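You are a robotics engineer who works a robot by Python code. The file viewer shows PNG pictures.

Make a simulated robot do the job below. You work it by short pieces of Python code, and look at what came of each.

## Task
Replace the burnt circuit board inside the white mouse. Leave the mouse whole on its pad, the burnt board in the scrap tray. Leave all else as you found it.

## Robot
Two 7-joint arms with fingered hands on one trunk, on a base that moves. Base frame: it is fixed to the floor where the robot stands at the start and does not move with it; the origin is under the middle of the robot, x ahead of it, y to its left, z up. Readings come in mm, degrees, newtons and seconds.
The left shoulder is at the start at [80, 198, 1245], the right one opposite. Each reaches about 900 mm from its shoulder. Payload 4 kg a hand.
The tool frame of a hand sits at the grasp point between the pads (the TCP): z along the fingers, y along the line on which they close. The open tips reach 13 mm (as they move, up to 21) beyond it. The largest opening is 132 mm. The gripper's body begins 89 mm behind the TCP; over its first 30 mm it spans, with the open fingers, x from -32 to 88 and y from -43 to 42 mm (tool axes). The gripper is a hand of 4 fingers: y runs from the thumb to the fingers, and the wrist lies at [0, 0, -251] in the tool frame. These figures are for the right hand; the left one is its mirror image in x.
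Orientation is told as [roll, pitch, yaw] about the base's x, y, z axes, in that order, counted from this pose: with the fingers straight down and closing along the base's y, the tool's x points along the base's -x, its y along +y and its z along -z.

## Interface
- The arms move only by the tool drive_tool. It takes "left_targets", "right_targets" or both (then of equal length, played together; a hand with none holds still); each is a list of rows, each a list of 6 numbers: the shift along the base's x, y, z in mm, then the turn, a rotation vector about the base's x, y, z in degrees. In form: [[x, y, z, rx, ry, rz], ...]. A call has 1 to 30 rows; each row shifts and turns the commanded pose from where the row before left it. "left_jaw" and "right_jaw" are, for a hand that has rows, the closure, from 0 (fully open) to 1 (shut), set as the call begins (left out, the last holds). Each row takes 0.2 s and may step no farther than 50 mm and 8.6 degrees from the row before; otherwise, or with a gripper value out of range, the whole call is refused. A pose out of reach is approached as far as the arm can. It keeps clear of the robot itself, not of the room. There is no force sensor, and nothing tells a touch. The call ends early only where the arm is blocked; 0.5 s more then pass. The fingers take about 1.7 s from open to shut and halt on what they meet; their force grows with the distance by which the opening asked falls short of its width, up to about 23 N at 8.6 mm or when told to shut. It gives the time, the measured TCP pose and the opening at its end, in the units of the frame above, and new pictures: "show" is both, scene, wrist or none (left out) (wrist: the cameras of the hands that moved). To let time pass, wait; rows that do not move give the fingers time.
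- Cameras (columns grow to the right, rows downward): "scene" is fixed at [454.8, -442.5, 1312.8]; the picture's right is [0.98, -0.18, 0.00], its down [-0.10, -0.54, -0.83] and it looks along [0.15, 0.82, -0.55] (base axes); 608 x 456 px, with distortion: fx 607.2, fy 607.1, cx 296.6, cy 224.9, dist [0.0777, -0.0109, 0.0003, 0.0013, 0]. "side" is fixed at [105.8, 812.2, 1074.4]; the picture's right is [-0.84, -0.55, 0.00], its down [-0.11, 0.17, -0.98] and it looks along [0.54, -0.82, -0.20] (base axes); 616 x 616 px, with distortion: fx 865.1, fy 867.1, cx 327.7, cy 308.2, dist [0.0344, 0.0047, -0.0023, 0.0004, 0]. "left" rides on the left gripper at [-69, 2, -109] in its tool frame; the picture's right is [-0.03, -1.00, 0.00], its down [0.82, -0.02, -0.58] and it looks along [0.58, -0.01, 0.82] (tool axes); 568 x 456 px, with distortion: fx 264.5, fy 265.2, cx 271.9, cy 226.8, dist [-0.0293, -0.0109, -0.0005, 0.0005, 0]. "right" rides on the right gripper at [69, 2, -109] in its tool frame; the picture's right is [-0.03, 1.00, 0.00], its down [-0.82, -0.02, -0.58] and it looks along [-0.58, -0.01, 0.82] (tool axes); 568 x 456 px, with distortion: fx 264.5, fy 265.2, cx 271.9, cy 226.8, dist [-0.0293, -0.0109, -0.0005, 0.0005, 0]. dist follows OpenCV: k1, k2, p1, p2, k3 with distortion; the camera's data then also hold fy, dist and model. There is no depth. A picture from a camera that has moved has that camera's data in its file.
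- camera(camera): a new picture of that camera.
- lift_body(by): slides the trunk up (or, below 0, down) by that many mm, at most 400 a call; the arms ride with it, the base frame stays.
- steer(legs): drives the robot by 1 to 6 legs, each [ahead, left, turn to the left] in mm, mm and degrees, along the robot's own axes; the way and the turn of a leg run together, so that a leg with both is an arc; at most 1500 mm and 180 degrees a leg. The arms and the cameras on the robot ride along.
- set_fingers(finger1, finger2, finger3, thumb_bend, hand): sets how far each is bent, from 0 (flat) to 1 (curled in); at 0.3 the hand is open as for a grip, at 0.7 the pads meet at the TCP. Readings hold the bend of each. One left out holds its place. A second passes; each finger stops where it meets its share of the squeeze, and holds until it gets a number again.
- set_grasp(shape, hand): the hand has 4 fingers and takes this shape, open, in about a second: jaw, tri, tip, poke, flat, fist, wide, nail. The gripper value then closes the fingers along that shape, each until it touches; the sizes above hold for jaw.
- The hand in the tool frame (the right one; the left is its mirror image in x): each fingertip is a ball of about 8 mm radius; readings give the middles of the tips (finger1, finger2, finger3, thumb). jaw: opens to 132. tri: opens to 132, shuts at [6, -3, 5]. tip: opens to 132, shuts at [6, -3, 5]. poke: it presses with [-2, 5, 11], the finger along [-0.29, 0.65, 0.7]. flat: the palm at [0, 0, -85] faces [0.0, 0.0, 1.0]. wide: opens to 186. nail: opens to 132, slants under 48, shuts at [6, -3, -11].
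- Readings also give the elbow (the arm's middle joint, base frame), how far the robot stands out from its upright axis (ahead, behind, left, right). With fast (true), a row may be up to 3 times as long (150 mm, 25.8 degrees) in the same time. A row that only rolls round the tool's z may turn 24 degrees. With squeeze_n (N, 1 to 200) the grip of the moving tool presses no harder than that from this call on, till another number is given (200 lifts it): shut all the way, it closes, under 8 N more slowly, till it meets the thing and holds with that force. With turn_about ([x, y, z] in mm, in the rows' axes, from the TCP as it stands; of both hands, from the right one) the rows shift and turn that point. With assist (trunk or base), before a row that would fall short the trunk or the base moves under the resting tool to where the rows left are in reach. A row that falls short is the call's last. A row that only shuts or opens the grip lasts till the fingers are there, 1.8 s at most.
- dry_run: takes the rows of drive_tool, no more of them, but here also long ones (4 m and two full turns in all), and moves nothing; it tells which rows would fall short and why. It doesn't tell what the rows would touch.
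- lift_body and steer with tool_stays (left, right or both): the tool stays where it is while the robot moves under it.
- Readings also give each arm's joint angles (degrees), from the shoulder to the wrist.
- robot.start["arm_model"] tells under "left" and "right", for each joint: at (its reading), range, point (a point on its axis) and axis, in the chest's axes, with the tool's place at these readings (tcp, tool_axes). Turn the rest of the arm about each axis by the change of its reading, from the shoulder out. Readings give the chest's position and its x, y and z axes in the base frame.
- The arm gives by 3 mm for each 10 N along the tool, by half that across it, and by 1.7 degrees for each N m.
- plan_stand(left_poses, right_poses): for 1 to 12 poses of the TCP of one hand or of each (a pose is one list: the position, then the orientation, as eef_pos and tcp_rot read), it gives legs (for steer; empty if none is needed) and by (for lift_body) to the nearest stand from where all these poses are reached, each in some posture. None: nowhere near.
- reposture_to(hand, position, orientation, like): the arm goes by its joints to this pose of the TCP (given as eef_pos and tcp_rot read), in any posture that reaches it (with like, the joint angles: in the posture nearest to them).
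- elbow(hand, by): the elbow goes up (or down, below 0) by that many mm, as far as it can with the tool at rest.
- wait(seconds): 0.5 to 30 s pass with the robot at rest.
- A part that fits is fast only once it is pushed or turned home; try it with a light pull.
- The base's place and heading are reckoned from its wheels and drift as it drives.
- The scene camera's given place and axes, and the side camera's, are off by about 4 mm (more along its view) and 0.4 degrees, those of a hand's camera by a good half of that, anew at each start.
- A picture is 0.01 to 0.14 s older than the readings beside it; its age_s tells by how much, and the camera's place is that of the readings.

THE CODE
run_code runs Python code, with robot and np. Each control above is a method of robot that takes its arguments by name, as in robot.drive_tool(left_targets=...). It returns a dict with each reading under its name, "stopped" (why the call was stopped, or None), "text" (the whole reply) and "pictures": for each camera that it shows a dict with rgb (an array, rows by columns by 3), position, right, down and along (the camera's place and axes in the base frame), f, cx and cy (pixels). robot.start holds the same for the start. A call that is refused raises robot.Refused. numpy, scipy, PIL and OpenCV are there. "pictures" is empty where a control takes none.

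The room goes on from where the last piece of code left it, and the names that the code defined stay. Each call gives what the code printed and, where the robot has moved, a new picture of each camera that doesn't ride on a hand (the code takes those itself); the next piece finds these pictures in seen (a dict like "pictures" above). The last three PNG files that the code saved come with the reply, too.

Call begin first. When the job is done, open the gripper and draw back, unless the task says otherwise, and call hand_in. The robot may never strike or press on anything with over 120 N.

Request:
begin()

```text
The code runs in /workdir/runs/start0.
t: 0.0
left_eef_pos: [401.4, 386.9, 909.5]
left_tcp_rot: [0.1, 0.0, 0.0]
left_gripper_width: 132.0
left_shape: jaw
left_bend: [0.3, 0.3, 0.3, 0.3]
left_fingertips: [[-17.5, 73.8, 4.8], [18.3, 75.1, 5.9], [18.4, -74.1, 5.0], [-18.5, -73.9, 5.5]]
left_joint angles: [30.4, -30.4, 95.2, 51.1, 66.9, -156.0, 126.6]
left_elbow: [150.6, 237.9, 1060.1]
right_eef_pos: [385.6, -44.6, 909.7]
right_tcp_rot: [0.0, 0.0, -0.1]
right_gripper_width: 132.0
right_shape: jaw
right_bend: [0.3, 0.3, 0.3, 0.3]
right_fingertips: [[18.1, 73.9, 4.3], [-17.7, 73.9, 4.6], [-18.4, -73.9, 5.4], [18.1, -73.9, 4.7]]
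right_joint angles: [-26.6, -38.6, 94.5, 62.2, 105.8, 163.9, 42.4]
right_elbow: [127.2, -172.7, 1048.1]
trunk travel left (down, up): [-654.0, 186.0]
robot x, y, heading: [2.2, -3.3, -0.0]
stands out: [498.0, 275.0, 470.0, 320.0]
chest position: [1.5, 1.9, 1244.9]
chest axes: [[1.0, 0.0, -0.0013], [0.0, 1.0, -0.0007], [0.0013, 0.0007, 1.0]]
at 0 s; pictures: scene, side
```

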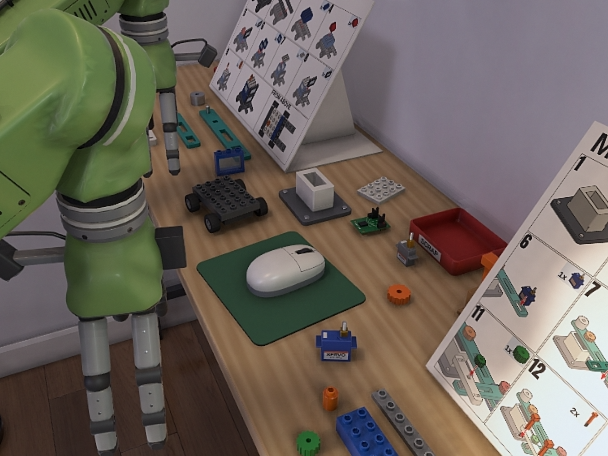

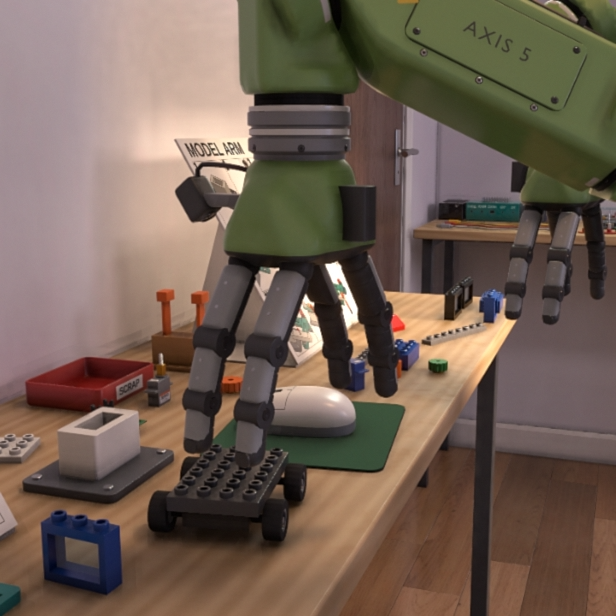

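```python
from PIL import Image
import cv2, json, time
print(robot.start.keys())
print(robot.start['arm_model'])
for c in ['scene','side','left','right']:
    r=robot.camera(camera=c)
    p=r['pictures'][c]
    print(c,{k:v for k,v in p.items() if k!='rgb'})
    globals()['P_'+c]=p
im=Image.fromarray(P_scene['rgb']).crop((180,130,540,400)).resize((1440,1080),Image.LANCZOS); im.save('a.png')
Image.fromarray(P_left['rgb']).resize((1136,912),Image.LANCZOS).save('b.png')
Image.fromarray(P_right['rgb']).resize((1136,912),Image.LANCZOS).save('c.png')
```

```text
dict_keys(['stopped', 'text', 't', 'left_eef_pos', 'left_tcp_rot', 'left_gripper_width', 'left_shape', 'left_bend', 'left_fingertips', 'left_joint angles', 'left_elbow', 'right_eef_pos', 'right_tcp_rot', 'right_gripper_width', 'right_shape', 'right_bend', 'right_fingertips', 'right_joint angles', 'right_elbow', 'trunk travel left (down, up)', 'robot x, y, heading', 'stands out', 'chest position', 'chest axes', 'pictures', 'arm_model'])
{'left': {'at': [30.37, -30.42, 95.17, 51.05, 66.94, -155.96, 126.56], 'range': [[-107.0, 107.0], [-66.0, 124.0], [-26.0, 95.0], [2.0, 147.0], [-164.0, 164.0], [-164.0, 164.0], [-172.0, 172.0]], 'point': [[78.2, 196.6, 100.4], [78.3, 196.7, 0.4], [5.2, 153.8, -144.6], [149.5, 238.4, -183.4], [238.9, 290.8, -173.2], [399.9, 385.2, -82.6], [400.0, 385.2, -152.6]], 'axis': [[-0.0013, -0.0007, 1.0], [0.5056, -0.8627, 0.0001], [0.5056, -0.8627, 0.0001], [0.5056, -0.8627, 0.0001], [-0.7761, -0.4549, -0.4366], [-0.5168, -0.696, 0.4984], [-0.0019, -0.0011, 1.0]], 'slides': [False, False, False, False, False, False, False], 'tcp': [400.4, 385.4, -333.9], 'tool_axes': [[-1.0, 0.0001, -0.0019], [0.0001, 1.0, 0.0011], [0.0019, 0.0011, -1.0]]}, 'right': {'at': [-26.59, -38.61, 94.55, 62.15, 105.81,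 163.88, 42.41], 'range': [[-107.0, 107.0], [-66.0, 124.0], [-26.0, 95.0], [2.0, 147.0], [-164.0, 164.0], [-164.0, 164.0], [-172.0, 172.0]], 'point': [[78.2, -198.4, 100.2], [78.3, -198.4, 0.1], [-15.2, -245.2, -131.3], [127.3, -173.8, -195.3], [219.5, -127.7, -180.9], [383.1, -45.8, -83.0], [383.2, -45.8, -153.0]], 'axis': [[0.0013, 0.0007, -1.0], [0.4476, -0.8942, 0.0], [0.4476, -0.8942, 0.0], [0.4476, -0.8942, 0.0], [0.7883, 0.3946, 0.4721], [0.6404, 0.5844, -0.4983], [0.0019, 0.001, -1.0]], 'slides': [False, False, False, False, False, False, False], 'tcp': [383.6, -45.6, -334.3], 'tool_axes': [[-1.0, 0.0001, -0.0019], [0.0001, 1.0, 0.001], [0.0019, 0.001, -1.0]]}}
scene {'position': array([ 454.8, -442.5, 1312.8]), 'right': array([ 0.9843, -0.1766,  0.    ]), 'down': array([-0.0978, -0.5449, -0.8328]), 'along': array([ 0.1471,  0.8197, -0.5536]), 'f': 607.2, 'cx': 296.6, 'cy': 224.9, 'fy': 607.1, 'dist': array([ 0.0777, -0.0109,  0.0003,  0.0013,  0.    ]), 'model': 'radial', 'age_s': 0.11}
side {'position': array([ 105.8,  812.2, 1074.4]), 'right': array([-0.8363, -0.5482,  0.    ]), 'down': array([-0.111 ,  0.1693, -0.9793]), 'along': array([ 0.5369, -0.819 , -0.2025]), 'f': 865.1, 'cx': 327.7, 'cy': 308.2, 'fy': 867.1, 'dist': array([ 0.0344,  0.0047, -0.0023,  0.0004,  0.    ]), 'model': 'radial', 'age_s': 0.089}
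left {'position': array([ 471.9,  388.7, 1018.9]), 'right': array([ 0.0263, -0.9997,  0.0015]), 'down': array([-0.816 , -0.0206,  0.5777]), 'along': array([-0.5775, -0.0164, -0.8163]), 'f': 264.5, 'cx': 271.9, 'cy': 226.8, 'fy': 265.2, 'dist': array([-0.0293, -0.0109, -0.0005,  0.0005,  0.    ]), 'model': 'radial', 'age_s': 0.032}
right {'position': array([ 316.6,  -43.3, 1017.8]), 'right': array([ 2.430e-02,  9.997e-01, -4.000e-04]), 'down': array([ 0.8169, -0.0196,  0.5764]), 'along': array([ 0.5762, -0.0143, -0.8172]), 'f': 264.5, 'cx': 271.9, 'cy': 226.8, 'fy': 265.2, 'dist': array([-0.0293, -0.0109, -0.0005,  0.0005,  0.    ]), 'model': 'radial', 'age_s': 0.036}
at 0 s; pictures: a.png, b.png, c.png
```

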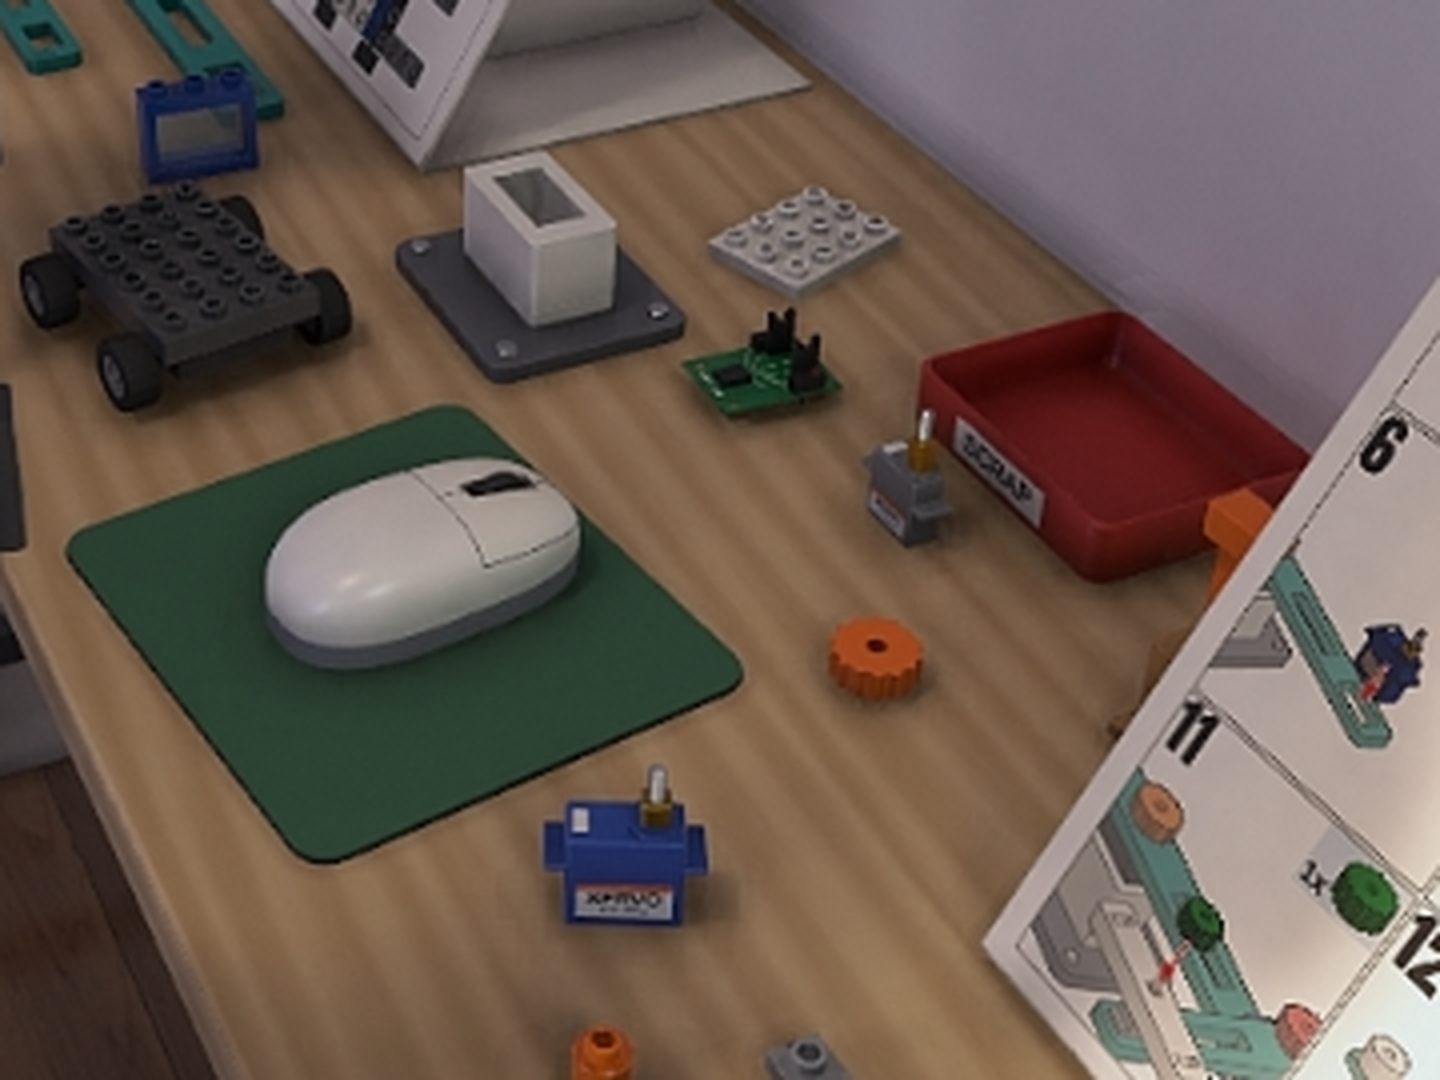

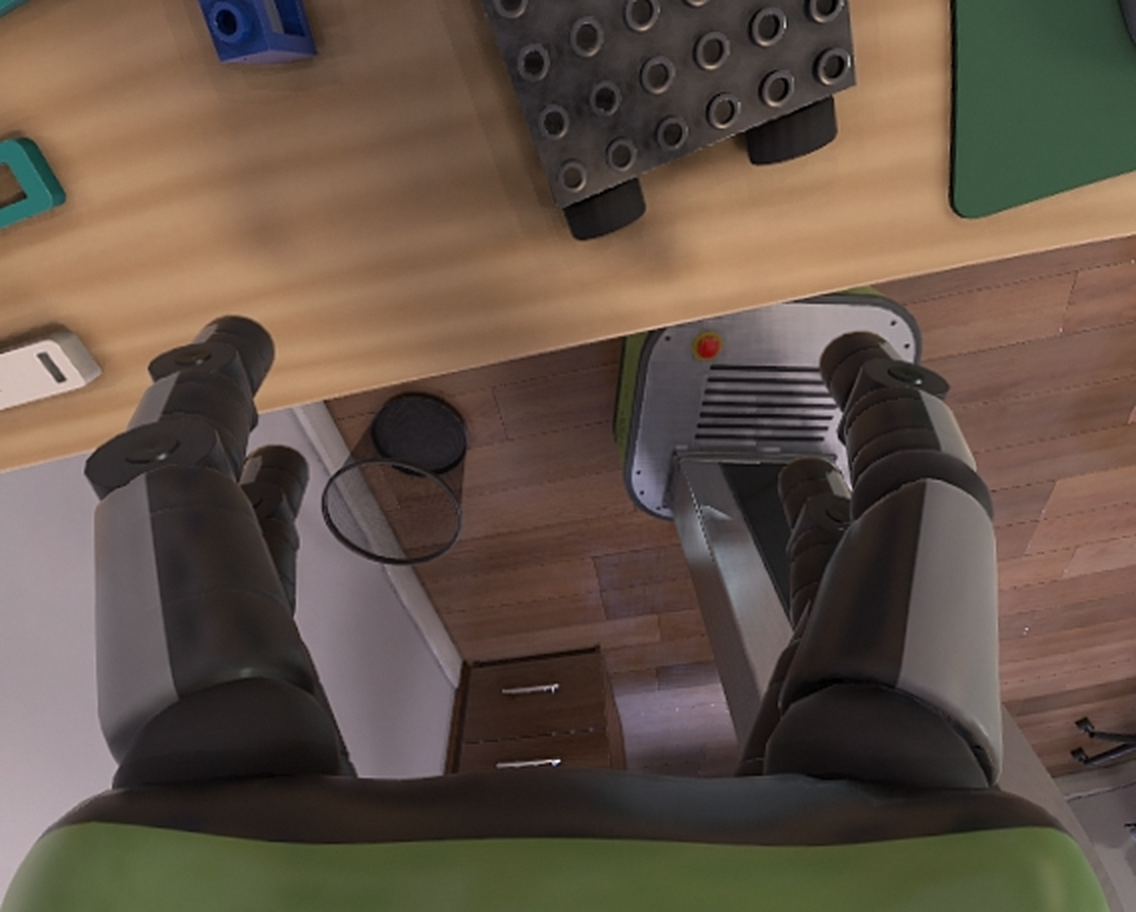

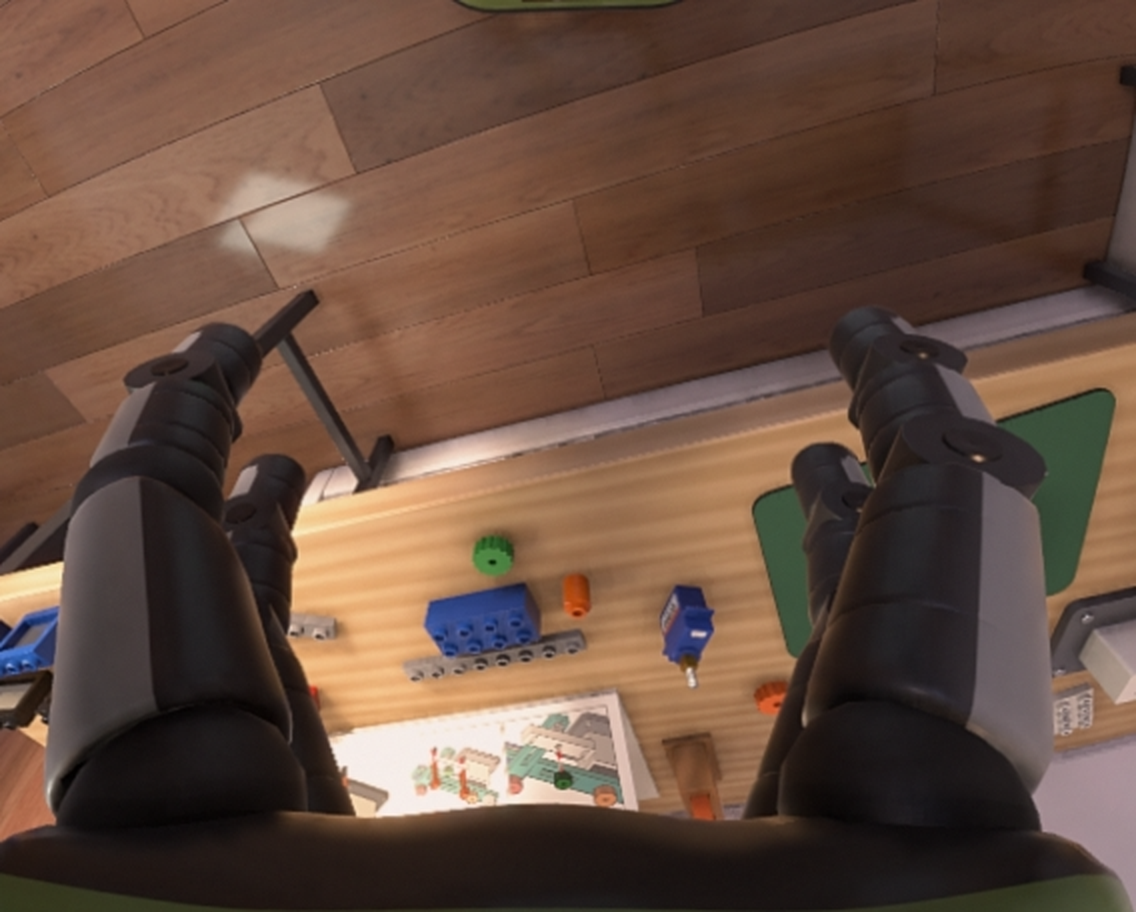

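```python
from scipy.spatial.transform import Rotation as Rot
def KD(p):
    return np.array([[p['f'],0,p['cx']],[0,p.get('fy',p['f']),p['cy']],[0,0,1.]]), np.array(p['dist'],float)
def Rc(p):
    return np.array([p['right'],p['down'],p['along']],float)
def ray(p,u,v):
    K,D=KD(p)
    x=cv2.undistortPointsIter(np.array([[[u,v]]],float),K,D,None,None,(3,100,1e-9))[0,0]
    d=Rc(p).T@np.array([x[0],x[1],1.]); return np.array(p['position'],float), d/np.linalg.norm(d)
def onz(p,u,v,z):
    o,d=ray(p,u,v); return o+d*(z-o[2])/d[2]
def proj(p,X):
    X=np.atleast_2d(np.array(X,float)); K,D=KD(p)
    Xc=(X-np.array(p['position']))@Rc(p).T
    return cv2.projectPoints(Xc,np.zeros(3),np.zeros(3),K,D)[0][:,0]
def tri(*obs):
    A=np.zeros((3,3));b=np.zeros(3);rs=[]
    for p,u,v in obs:
        o,d=ray(p,u,v);M=np.eye(3)-np.outer(d,d);A+=M;b+=M@o;rs.append((M,o))
    X=np.linalg.solve(A,b)
    return X,[round(float(np.linalg.norm(M@(X-o))),1) for M,o in rs]
def crop(p,box,s,name,grid=None):
    rgb=p['rgb'] if isinstance(p,dict) else p
    im=Image.fromarray(rgb).crop(box); im=im.resize((int(im.width*s),int(im.height*s)),Image.BICUBIC)
    if grid:
        from PIL import ImageDraw
        d=ImageDraw.Draw(im)
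        for u in range((box[0]//grid+1)*grid,box[2],grid):
            x=(u-box[0]+.5)*s; d.line([(x,0),(x,8)],fill=(255,255,0)); d.text((x+2,8),str(u),fill=(255,255,0))
        for v in range((box[1]//grid+1)*grid,box[3],grid):
            y=(v-box[1]+.5)*s; d.line([(0,y),(8,y)],fill=(255,255,0)); d.text((10,y-4),str(v),fill=(255,255,0))
    im.save(name)
np.set_printoptions(precision=1,suppress=True)
crop(P_side,(0,270,420,540),3.5,'a.png',20)
def sc(x,y): return (180+x/4-.5,130+y/4-.5)
print('servo tip',tri((P_scene,*sc(927,412)),(P_side,160,354)))
print('gear',tri((P_scene,*sc(876,646)),(P_side,233,378)))
print('plate corner',tri((P_scene,*sc(505,348)),(P_side,166,452)))
print('pad corner', tri((P_scene,*sc(325,858)),(P_side,403,405)))
print('pad corner2', tri((P_scene,*sc(68,548)),(P_side,379,469),(P_left,483,107)))
```

```text
servo tip (array([721.7, 189.8, 851.9]), [3.6, 3.6])
gear (array([684.5, 119.6, 814.7]), [3.2, 3.2])
plate corner (array([601. , 312.1, 812.1]), [5.3, 5.3])
pad corner (array([502.7,  71.3, 802.5]), [2.1, 2.1])
pad corner2 (array([437.2, 228.9, 805.3]), [1.9, 3.7, 3.3])
at 0 s; pictures: a.png
```

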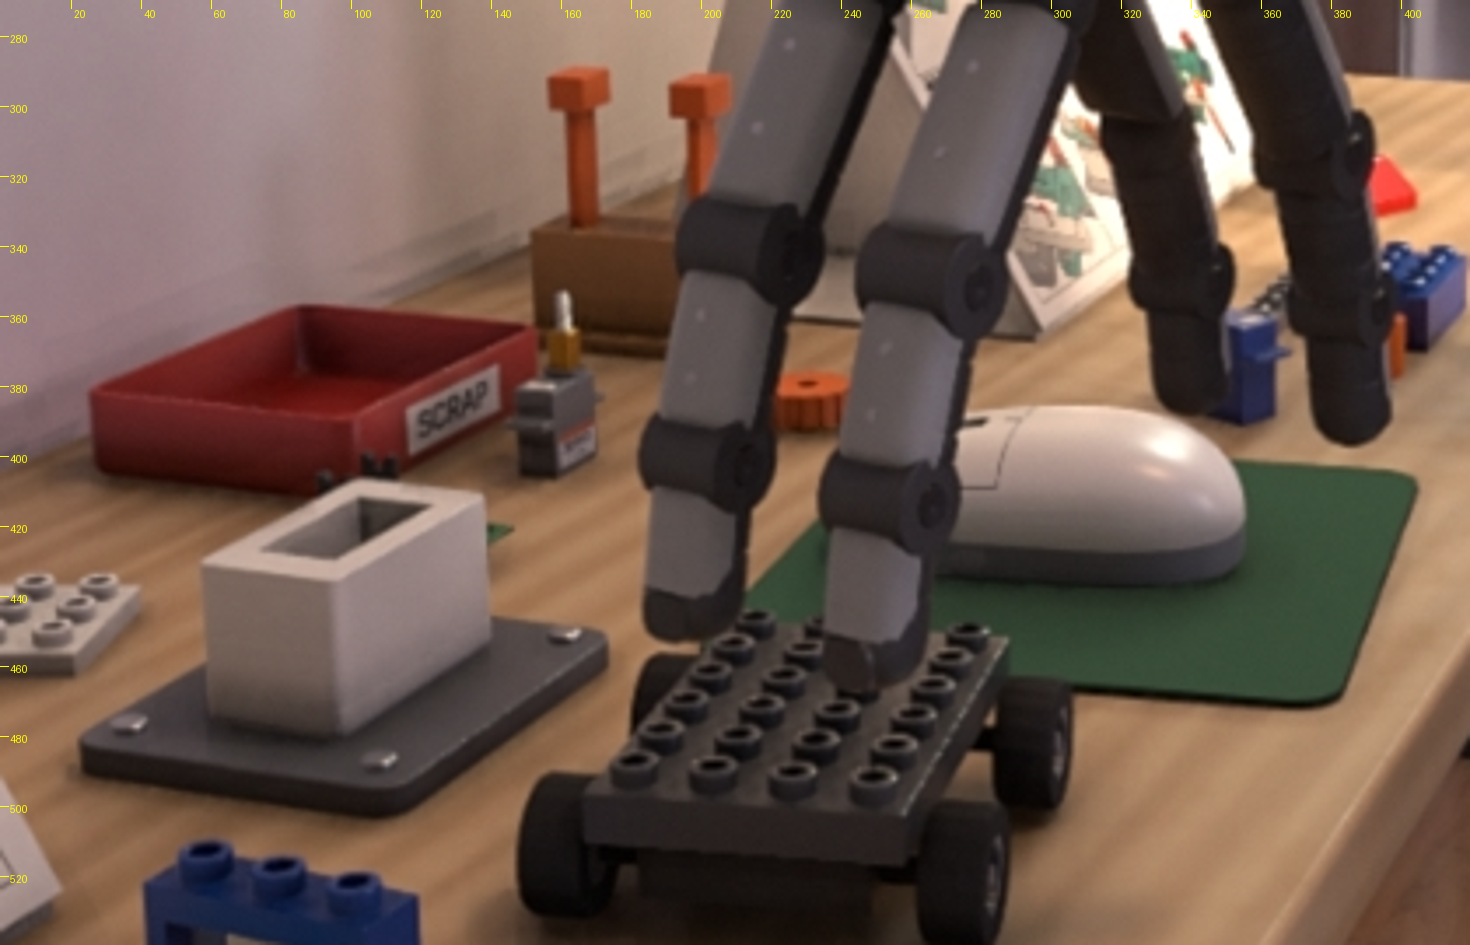

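```python
from PIL import ImageDraw
def ortho(p,x0,x1,y0,y1,z,s,name=None,grid=20):
    # image: right = -y, up = +x
    W=int((y1-y0)*s);H=int((x1-x0)*s)
    ys=y1-(np.arange(W)+.5)/s; xs=x1-(np.arange(H)+.5)/s
    Y,X=np.meshgrid(ys,xs)
    P=np.stack([X.ravel(),Y.ravel(),np.full(X.size,z)],1)
    K,D=KD(p); Xc=(P-np.array(p['position']))@Rc(p).T
    x=Xc[:,0]/Xc[:,2];y=Xc[:,1]/Xc[:,2];r2=x*x+y*y
    k=1+D[0]*r2+D[1]*r2*r2
    u=K[0,0]*(x*k+2*D[2]*x*y+D[3]*(r2+2*x*x))+K[0,2]; v=K[1,1]*(y*k+D[2]*(r2+2*y*y)+2*D[3]*x*y)+K[1,2]
    bad=(Xc[:,2]<1)|(r2>3); u[bad]=-10
    out=cv2.remap(p['rgb'],u.reshape(H,W).astype('f4'),v.reshape(H,W).astype('f4'),cv2.INTER_CUBIC)
    im=Image.fromarray(out)
    if grid:
        d=ImageDraw.Draw(im)
        for gx in range(int(np.ceil(x0/grid))*grid,int(x1)+1,grid):
            d.text((2,(x1-gx)*s-5),str(gx),fill=(255,255,0))
            for gy in range(int(np.ceil(y0/grid))*grid,int(y1)+1,grid):
                a,b=(y1-gy)*s,(x1-gx)*s
                d.line([(a-2,b),(a+2,b)],fill=(0,255,255)); d.line([(a,b-2),(a,b+2)],fill=(0,255,255))
        for gy in range(int(np.ceil(y0/grid))*grid,int(y1)+1,grid):
            d.text(((y1-gy)*s-8,2),str(gy),fill=(255,255,0))
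    if name: im.save(name)
    return im
ortho(P_scene,380,900,-150,520,801,2,'a.png',50)
```

```text
at 0 s; pictures: a.png
```

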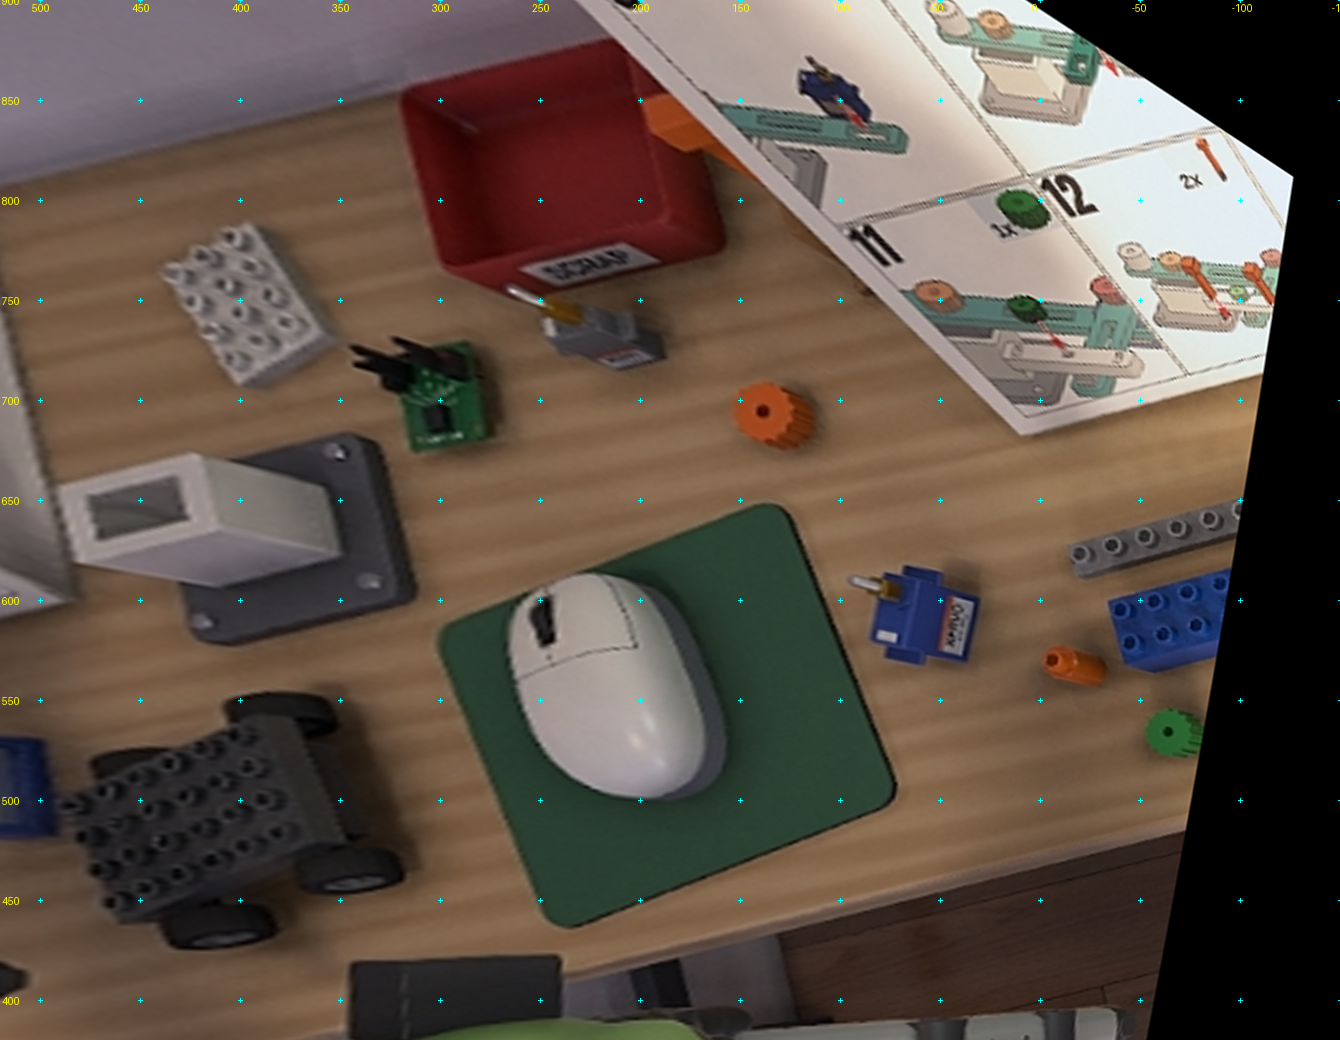

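```python
R0=np.diag([-1.,1,-1])
def RM(rpy): return Rot.from_euler('xyz',rpy,degrees=True).as_matrix()@R0
def RPY(R): return Rot.from_matrix(R@R0).as_euler('xyz',degrees=True)
S=dict(robot.start)
CMD={h:[np.array(S[h+'_eef_pos'],float),RM(S[h+'_tcp_rot'])] for h in ('left','right')}
def upd(r):
    for k,v in r.items():
        if k not in('pictures',): S[k]=v
    if r.get('stopped'): print('STOPPED:',r['stopped']); print(r['text'])
    return r
def st(h):
    print(h,'pos',np.array(S[h+'_eef_pos']),'rot',np.array(S[h+'_tcp_rot']),'w',S[h+'_gripper_width'],'cmd',CMD[h][0],RPY(CMD[h][1]),'t',S['t'])
def sync(h):
    CMD[h]=[np.array(S[h+'_eef_pos'],float),RM(S[h+'_tcp_rot'])]
def mkrows(h,pos=None,rpy=None,step=30,astep=6,n=None):
    p0,Ra=CMD[h]
    p1=p0 if pos is None else np.array(pos,float)
    Rb=Ra if rpy is None else (RM(rpy) if np.ndim(rpy)==1 else rpy)
    rv=Rot.from_matrix(Rb@Ra.T).as_rotvec(degrees=True)
    if n is None: n=int(max(1,np.ceil(np.linalg.norm(p1-p0)/step),np.ceil(np.linalg.norm(rv)/astep)))
    return [list(map(float,np.r_[(p1-p0)/n,rv/n]))]*n,p1,Rb
def go(h,pos=None,rpy=None,step=30,astep=6,jaw=None,sq=None,quiet=False,pad=0,**kw):
    rows,p1,Rb=mkrows(h,pos,rpy,step,astep)
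    rows=rows+[[0.]*6]*pad
    r=None
    for i in range(0,len(rows),30):
        a={h+'_targets':rows[i:i+30]}
        if jaw is not None and i==0: a[h+'_jaw']=jaw
        if sq is not None: a['squeeze_n']=sq
        r=upd(robot.drive_tool(**a,**kw))
        if r.get('stopped'):
            sync(h); st(h); raise RuntimeError('stopped')
    CMD[h]=[p1,Rb]
    if not quiet: st(h)
    return r
def rel(h,d,**kw): return go(h,CMD[h][0]+np.array(d,float),**kw)
def dry(h,pos=None,rpy=None):
    rows,_,_=mkrows(h,pos,rpy,n=10)
    print(robot.dry_run(**{h+'_targets':rows})['text'])
def cam(c):
    r=upd(robot.camera(camera=c)); return r['pictures'][c]
def full(p,name,s=2): 
    h,w=p['rgb'].shape[:2]; crop(p,(0,0,w,h),s,name,50)
dry('left',[560,200,940],[0,0,20])
r=go('left',[401,387,960])
r=go('left',[570,205,940],[0,0,20])
print(r['text'])
L1=cam('left'); full(L1,'a.png')
```

```text
every row is in reach
left fingertips at the last pose, as now bent (base frame): [[553.0, 275.0, 935.0], [519.0, 262.0, 935.0], [569.0, 123.0, 935.0], [603.0, 136.0, 935.0]]
left pos [401.9 386.5 924.2] rot [0.  0.1 0. ] w 132.0 cmd [401. 387. 960.] [0.1 0.  0. ] t 1.2
left pos [570.9 204.  902.6] rot [ 0.2  0.2 19.9] w 132.0 cmd [570. 205. 940.] [ 0.  0. 20.] t 3.5
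t: 3.5
left_eef_pos: [570.9, 204.0, 902.6]
left_tcp_rot: [0.2, 0.2, 19.9]
left_gripper_width: 132.0
left_shape: jaw
left_bend: [0.3, 0.3, 0.3, 0.3]
left_fingertips: [[-17.5, 73.8, 4.8], [18.3, 75.1, 5.9], [18.4, -74.1, 5.0], [-18.5, -73.9, 5.5]]
left_joint angles: [0.8, 5.4, 79.0, 21.5, 49.9, -134.4, 159.1]
left_elbow: [267.2, 202.1, 1105.8]
right_eef_pos: [386.7, -45.8, 909.4]
right_tcp_rot: [0.0, 0.1, -0.1]
right_gripper_width: 132.0
right_shape: jaw
right_bend: [0.3, 0.3, 0.3, 0.3]
right_fingertips: [[18.1, 73.9, 4.3], [-17.7, 73.9, 4.6], [-18.4, -73.9, 5.4], [18.1, -73.9, 4.7]]
right_joint angles: [-26.6, -37.9, 91.3, 64.4, 106.8, 162.8, 43.5]
right_elbow: [125.1, -175.0, 1049.2]
left joints allow a turn about the tool's z of: [350.0, -20.0]
trunk travel left (down, up): [-654.0, 186.0]
robot x, y, heading: [2.2, -3.3, -0.0]
stands out: [664.0, 275.0, 292.0, 320.0]
chest position: [3.2, -0.6, 1254.6]
chest axes: [[1.0, 0.0001, -0.0026], [-0.0001, 1.0, 0.0], [0.0026, 0.0, 1.0]]
at 3 s; pictures: scene, side, a.png
```

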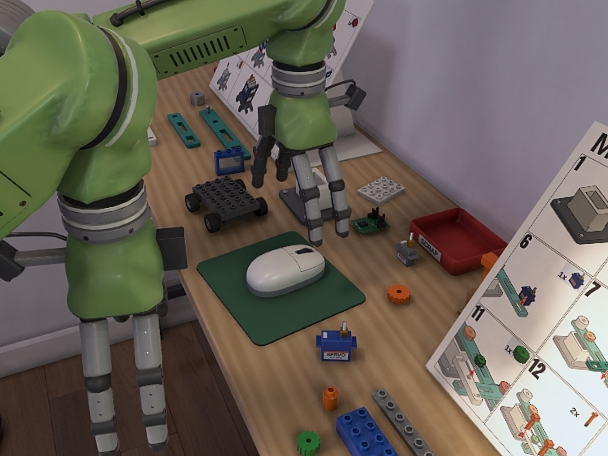

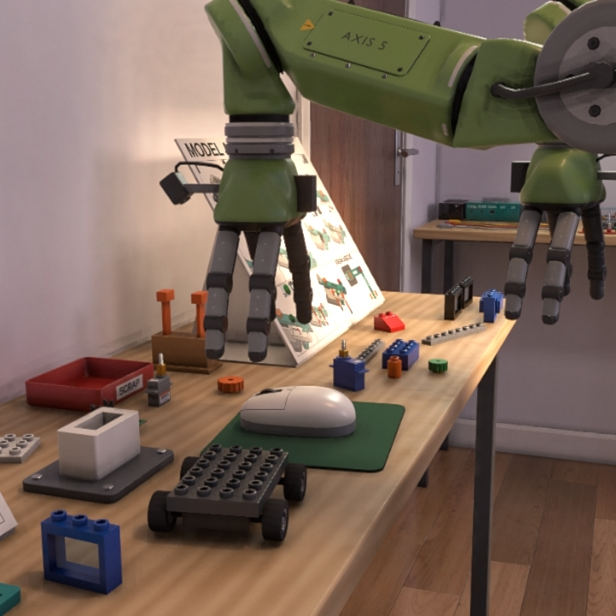

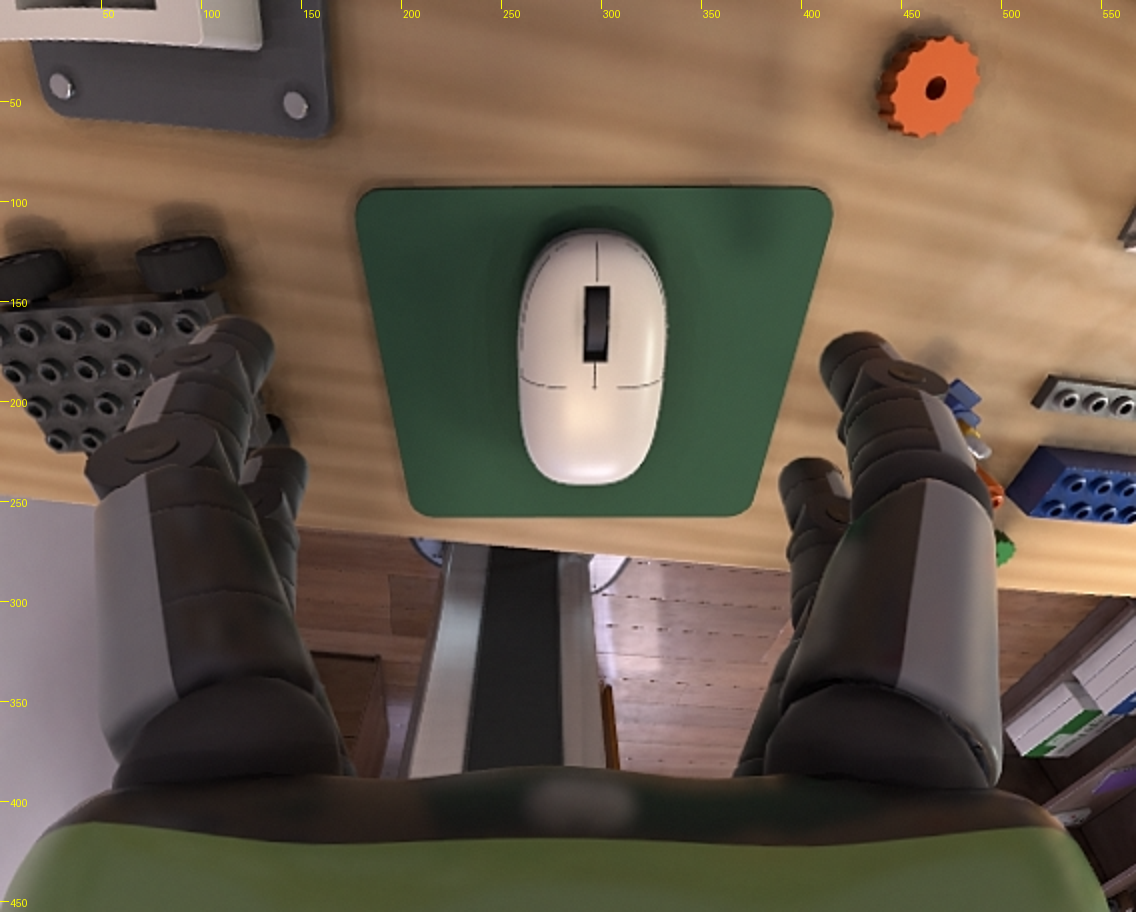

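```python
def go(h,pos=None,rpy=None,step=30,astep=6,jaw=None,sq=None,quiet=False,pad=0,tol=4,**kw):
    rows,p1,Rb=mkrows(h,pos,rpy,step,astep)
    rows=rows+[[0.]*6]*pad
    r=None
    for i in range(0,len(rows),30):
        a={h+'_targets':rows[i:i+30]}
        if jaw is not None and i==0: a[h+'_jaw']=jaw
        if sq is not None: a['squeeze_n']=sq
        r=upd(robot.drive_tool(**a,**kw))
        if r.get('stopped'):
            sync(h); st(h); raise RuntimeError('stopped')
        extra=[l for l in r['text'].split('\n') if not l.startswith(('t:','left_','right_','trunk travel','robot x','stands out','chest','left joints allow','right joints allow'))]
        if extra: print('NOTE',extra)
    CMD[h]=[p1,Rb]
    e=np.linalg.norm(np.array(S[h+'_eef_pos'])-p1); ea=Rot.from_matrix(RM(S[h+'_tcp_rot'])@Rb.T).magnitude()*57.3
    if e>tol or ea>3:
        print('OFF by',e,ea); st(h); sync(h); raise RuntimeError('off')
    if not quiet: st(h)
    return r
CMD['left'][0]=np.array([570.5,204.5,903.])
ortho(L1,470,640,110,280,815,6,'a.png',20)
dry('left',[700,290,920],[0,0,10])
dry('left',[800,230,900],[0,0,10])
dry('left',[550,195,815],[0,0,20])
dry('right',[550,195,815],[0,0,20])
dry('right',[700,290,815],[0,0,10])
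```

```text
every row is in reach
left fingertips at the last pose, as now bent (base frame): [[705.0, 367.0, 915.0], [670.0, 361.0, 915.0], [696.0, 215.0, 915.0], [731.0, 221.0, 915.0]]
left hand would fall short: row 7, 8, 9, 10 (row 7: the arm is stretched; short by 11.0 mm and 0.0 degrees; no clear posture reaches the last pose from here; it does with the base 200.0 mm ahead and 0.0 to the left; with assist the robot looks for a place from which the rows are in reach)
left fingertips at the last pose, as now bent (base frame): [[805.0, 306.0, 895.0], [770.0, 300.0, 895.0], [796.0, 154.0, 895.0], [831.0, 160.0, 895.0]]
every row is in reach
left fingertips at the last pose, as now bent (base frame): [[543.0, 272.0, 810.0], [509.0, 259.0, 810.0], [560.0, 120.0, 810.0], [594.0, 133.0, 810.0]]
right hand would fall short: row 8, 9, 10 (row 8: the arm would meet the other arm; short by 32.0 mm and 2.0 degrees; the last pose is in reach with the trunk moved by -350.0 mm; with assist the robot looks for a place from which the rows are in reach)
right fingertips at the last pose, as now bent (base frame): [[507.0, 258.0, 810.0], [541.0, 271.0, 810.0], [591.0, 132.0, 810.0], [558.0, 119.0, 810.0]]
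right hand would fall short: row 5, 6, 7, 8, 9, 10 (row 5: the arm would meet the other arm; short by 4.0 mm and 0.0 degrees; no clear posture reaches the last pose from here; it does with the base 212.0 mm ahead and 212.0 to the left; with assist the robot looks for a place from which the rows are in reach)
right fingertips at the last pose, as now bent (base frame): [[668.0, 360.0, 810.0], [704.0, 366.0, 810.0], [730.0, 220.0, 810.0], [694.0, 214.0, 810.0]]
at 3 s; pictures: scene, side, a.png
```

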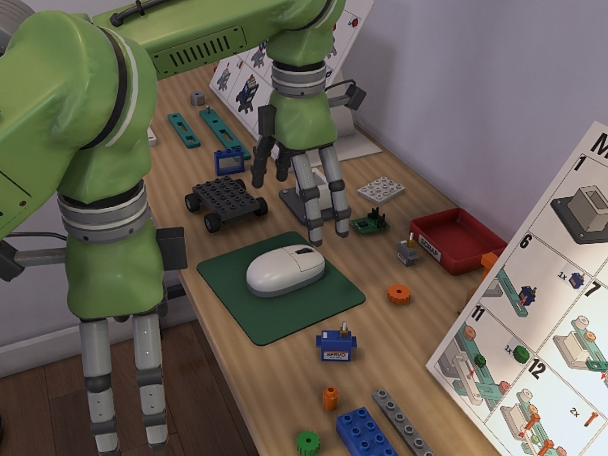

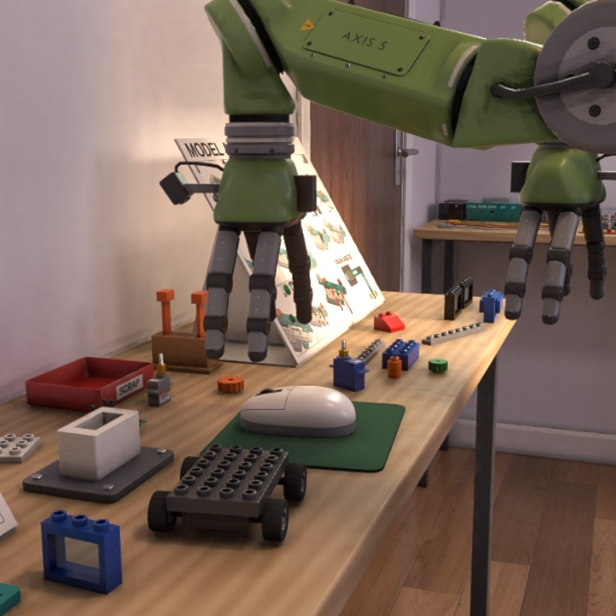

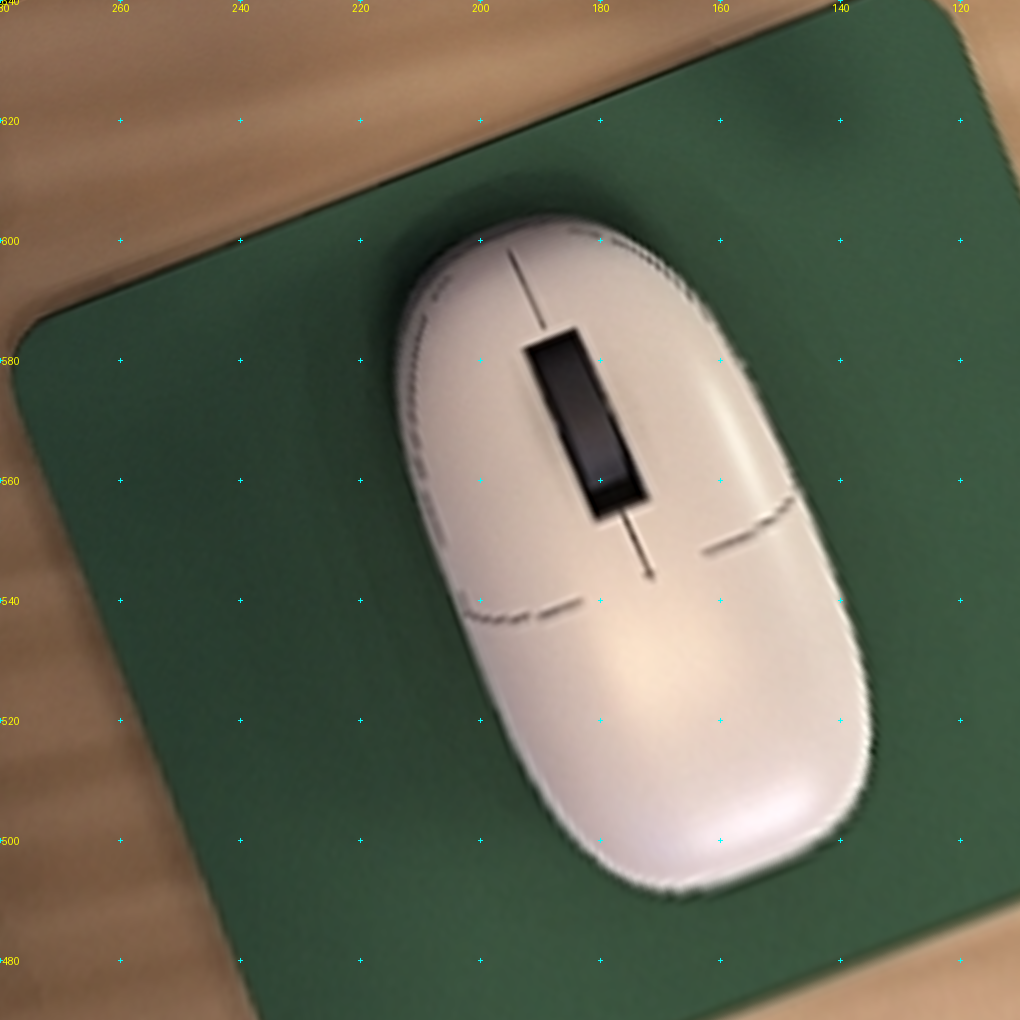

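```python
poses=[[550,180,815,0,0,20],[550,180,930,0,0,20],[700,280,812,0,0,10],[810,220,830,0,0,10],[810,220,900,0,0,10]]
r=robot.plan_stand(left_poses=poses); print(r['text'])
go('left',[640,205,920],[0,0,20]); L2=cam('left')
go('left',[700,270,920],[0,0,10]); L3=cam('left')
full(L2,'a.png'); full(L3,'b.png')
print(S['text'])
```

```text
legs: [[300.0, 0.0, 0.0]]
by: 100.0
left pos [641.6 204.9 919.2] rot [ 0.1  0.3 19.8] w 132.0 cmd [640. 205. 920.] [ 0.  0. 20.] t 4.5
left pos [700.7 270.  919.1] rot [-0.2  0.   9.9] w 132.0 cmd [700. 270. 920.] [ 0.  0. 10.] t 5.7
taken
at 6 s; pictures: scene, side, a.png, b.png
```

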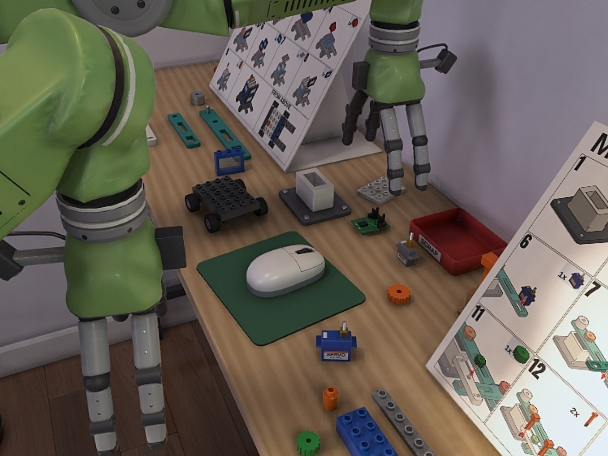

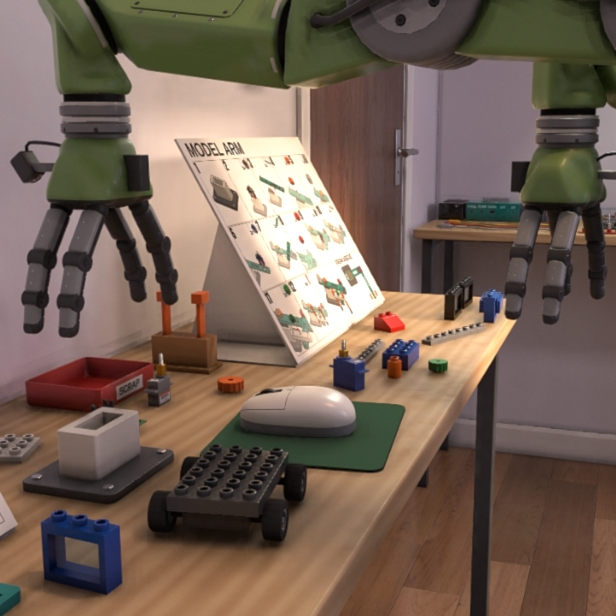

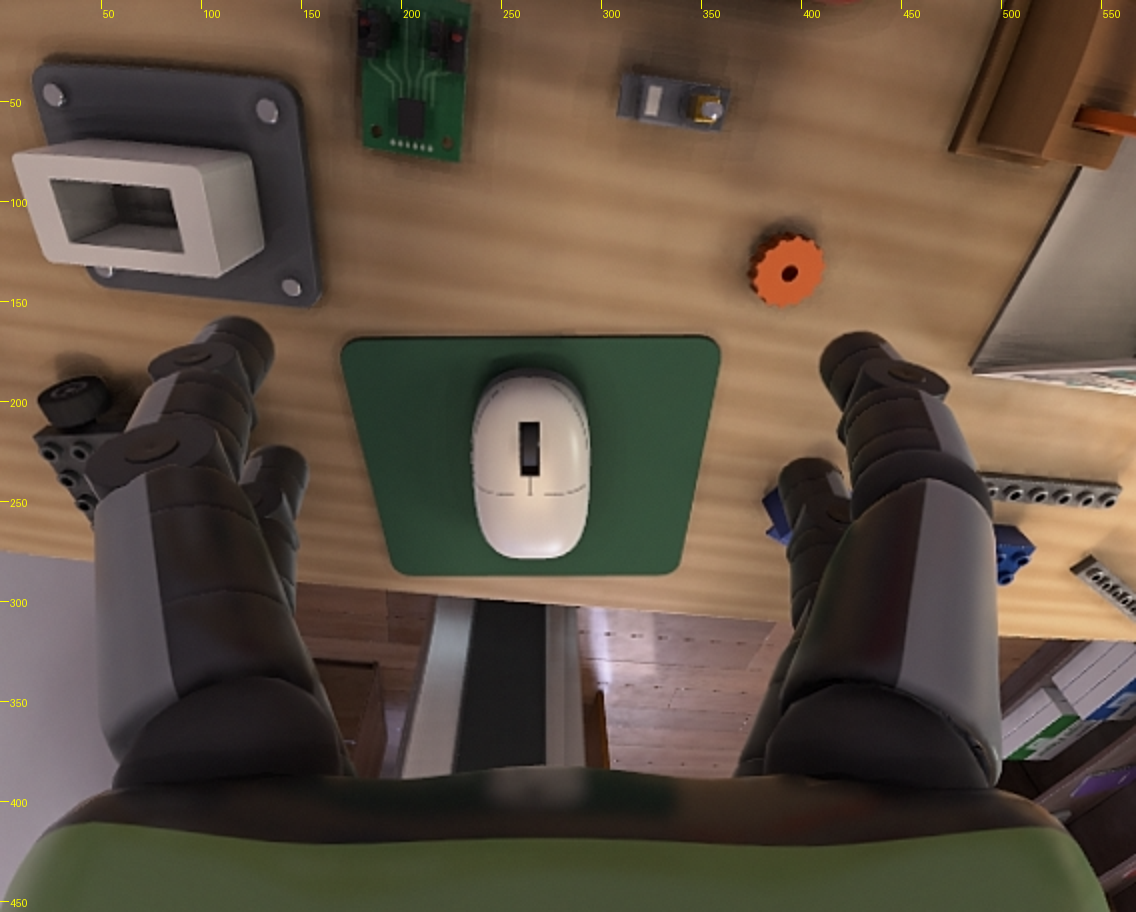

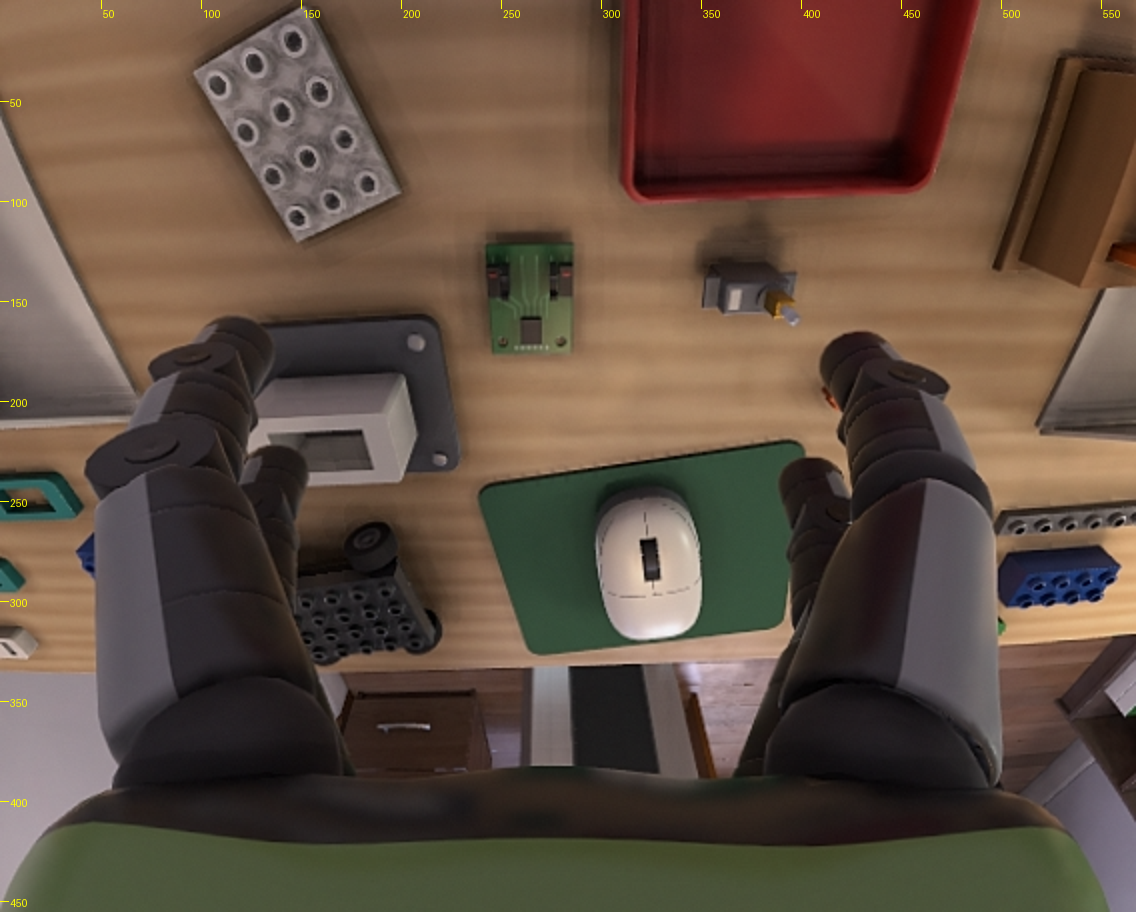

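```python
print('bin bottom',onz(P_left,210,216,0),onz(P_left,187,216,0),onz(P_left,233,216,0))
print('base corners',onz(P_left,312,175,200),onz(P_left,455,160,200),onz(P_left,315,250,200))
for u,v in [(156,149),(105,195),(192,221),(545,135),(562,38)]:
    print('feet',onz(P_right,u,v,0))
# table height from pad/plate features
def h(x,y): return (x/2-.5,y/2-.5)
print('screw',tri((L1,*h(294,104)),(L2,*h(291,288)),(L3,*h(440,460))))
print('gear',tri((L1,*h(935,88)),(L2,*h(790,273))))
print('hole L',tri((L2,*h(376,131)),(L3,*h(503,342))),'hole R',tri((L2,*h(448,143)),(L3,*h(561,342))))
print('slot end',tri((L1,*h(595,387)),(L2,*h(530,494)),(L3,*h(653,596))))
crop(L3,(225,105,305,190),12,'a.png',10)
crop(P_scene,(340,195,400,245),18,'b.png',10)
```

```text
bin bottom [-195.6  654.1    0. ] [-198.2  760.3    0. ] [-192.9  548.3    0. ]
base corners [107.1 244.  200. ] [ 174.7 -220.1  200. ] [-217.8  194.8  200. ]
feet [ 650.1 -507.9    0. ]
feet [ 846.  -792.1    0. ]
feet [ 992.5 -432.     0. ]
feet [ 616.9 1031.7    0. ]
feet [278.3 939.8  -0. ]
screw (array([601.9, 304.2, 809. ]), [0.7, 0.7, 0.2])
gear (array([683.1, 112.9, 809.8]), [0.7, 0.7])
hole L (array([671.3, 281.9, 807.4]), [0.2, 0.2]) hole R (array([676.8, 256.4, 808.5]), [0.3, 0.3])
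slot end (array([556.3, 179.4, 839. ]), [0.8, 1.7, 1.1])
at 6 s; pictures: a.png, b.png
```

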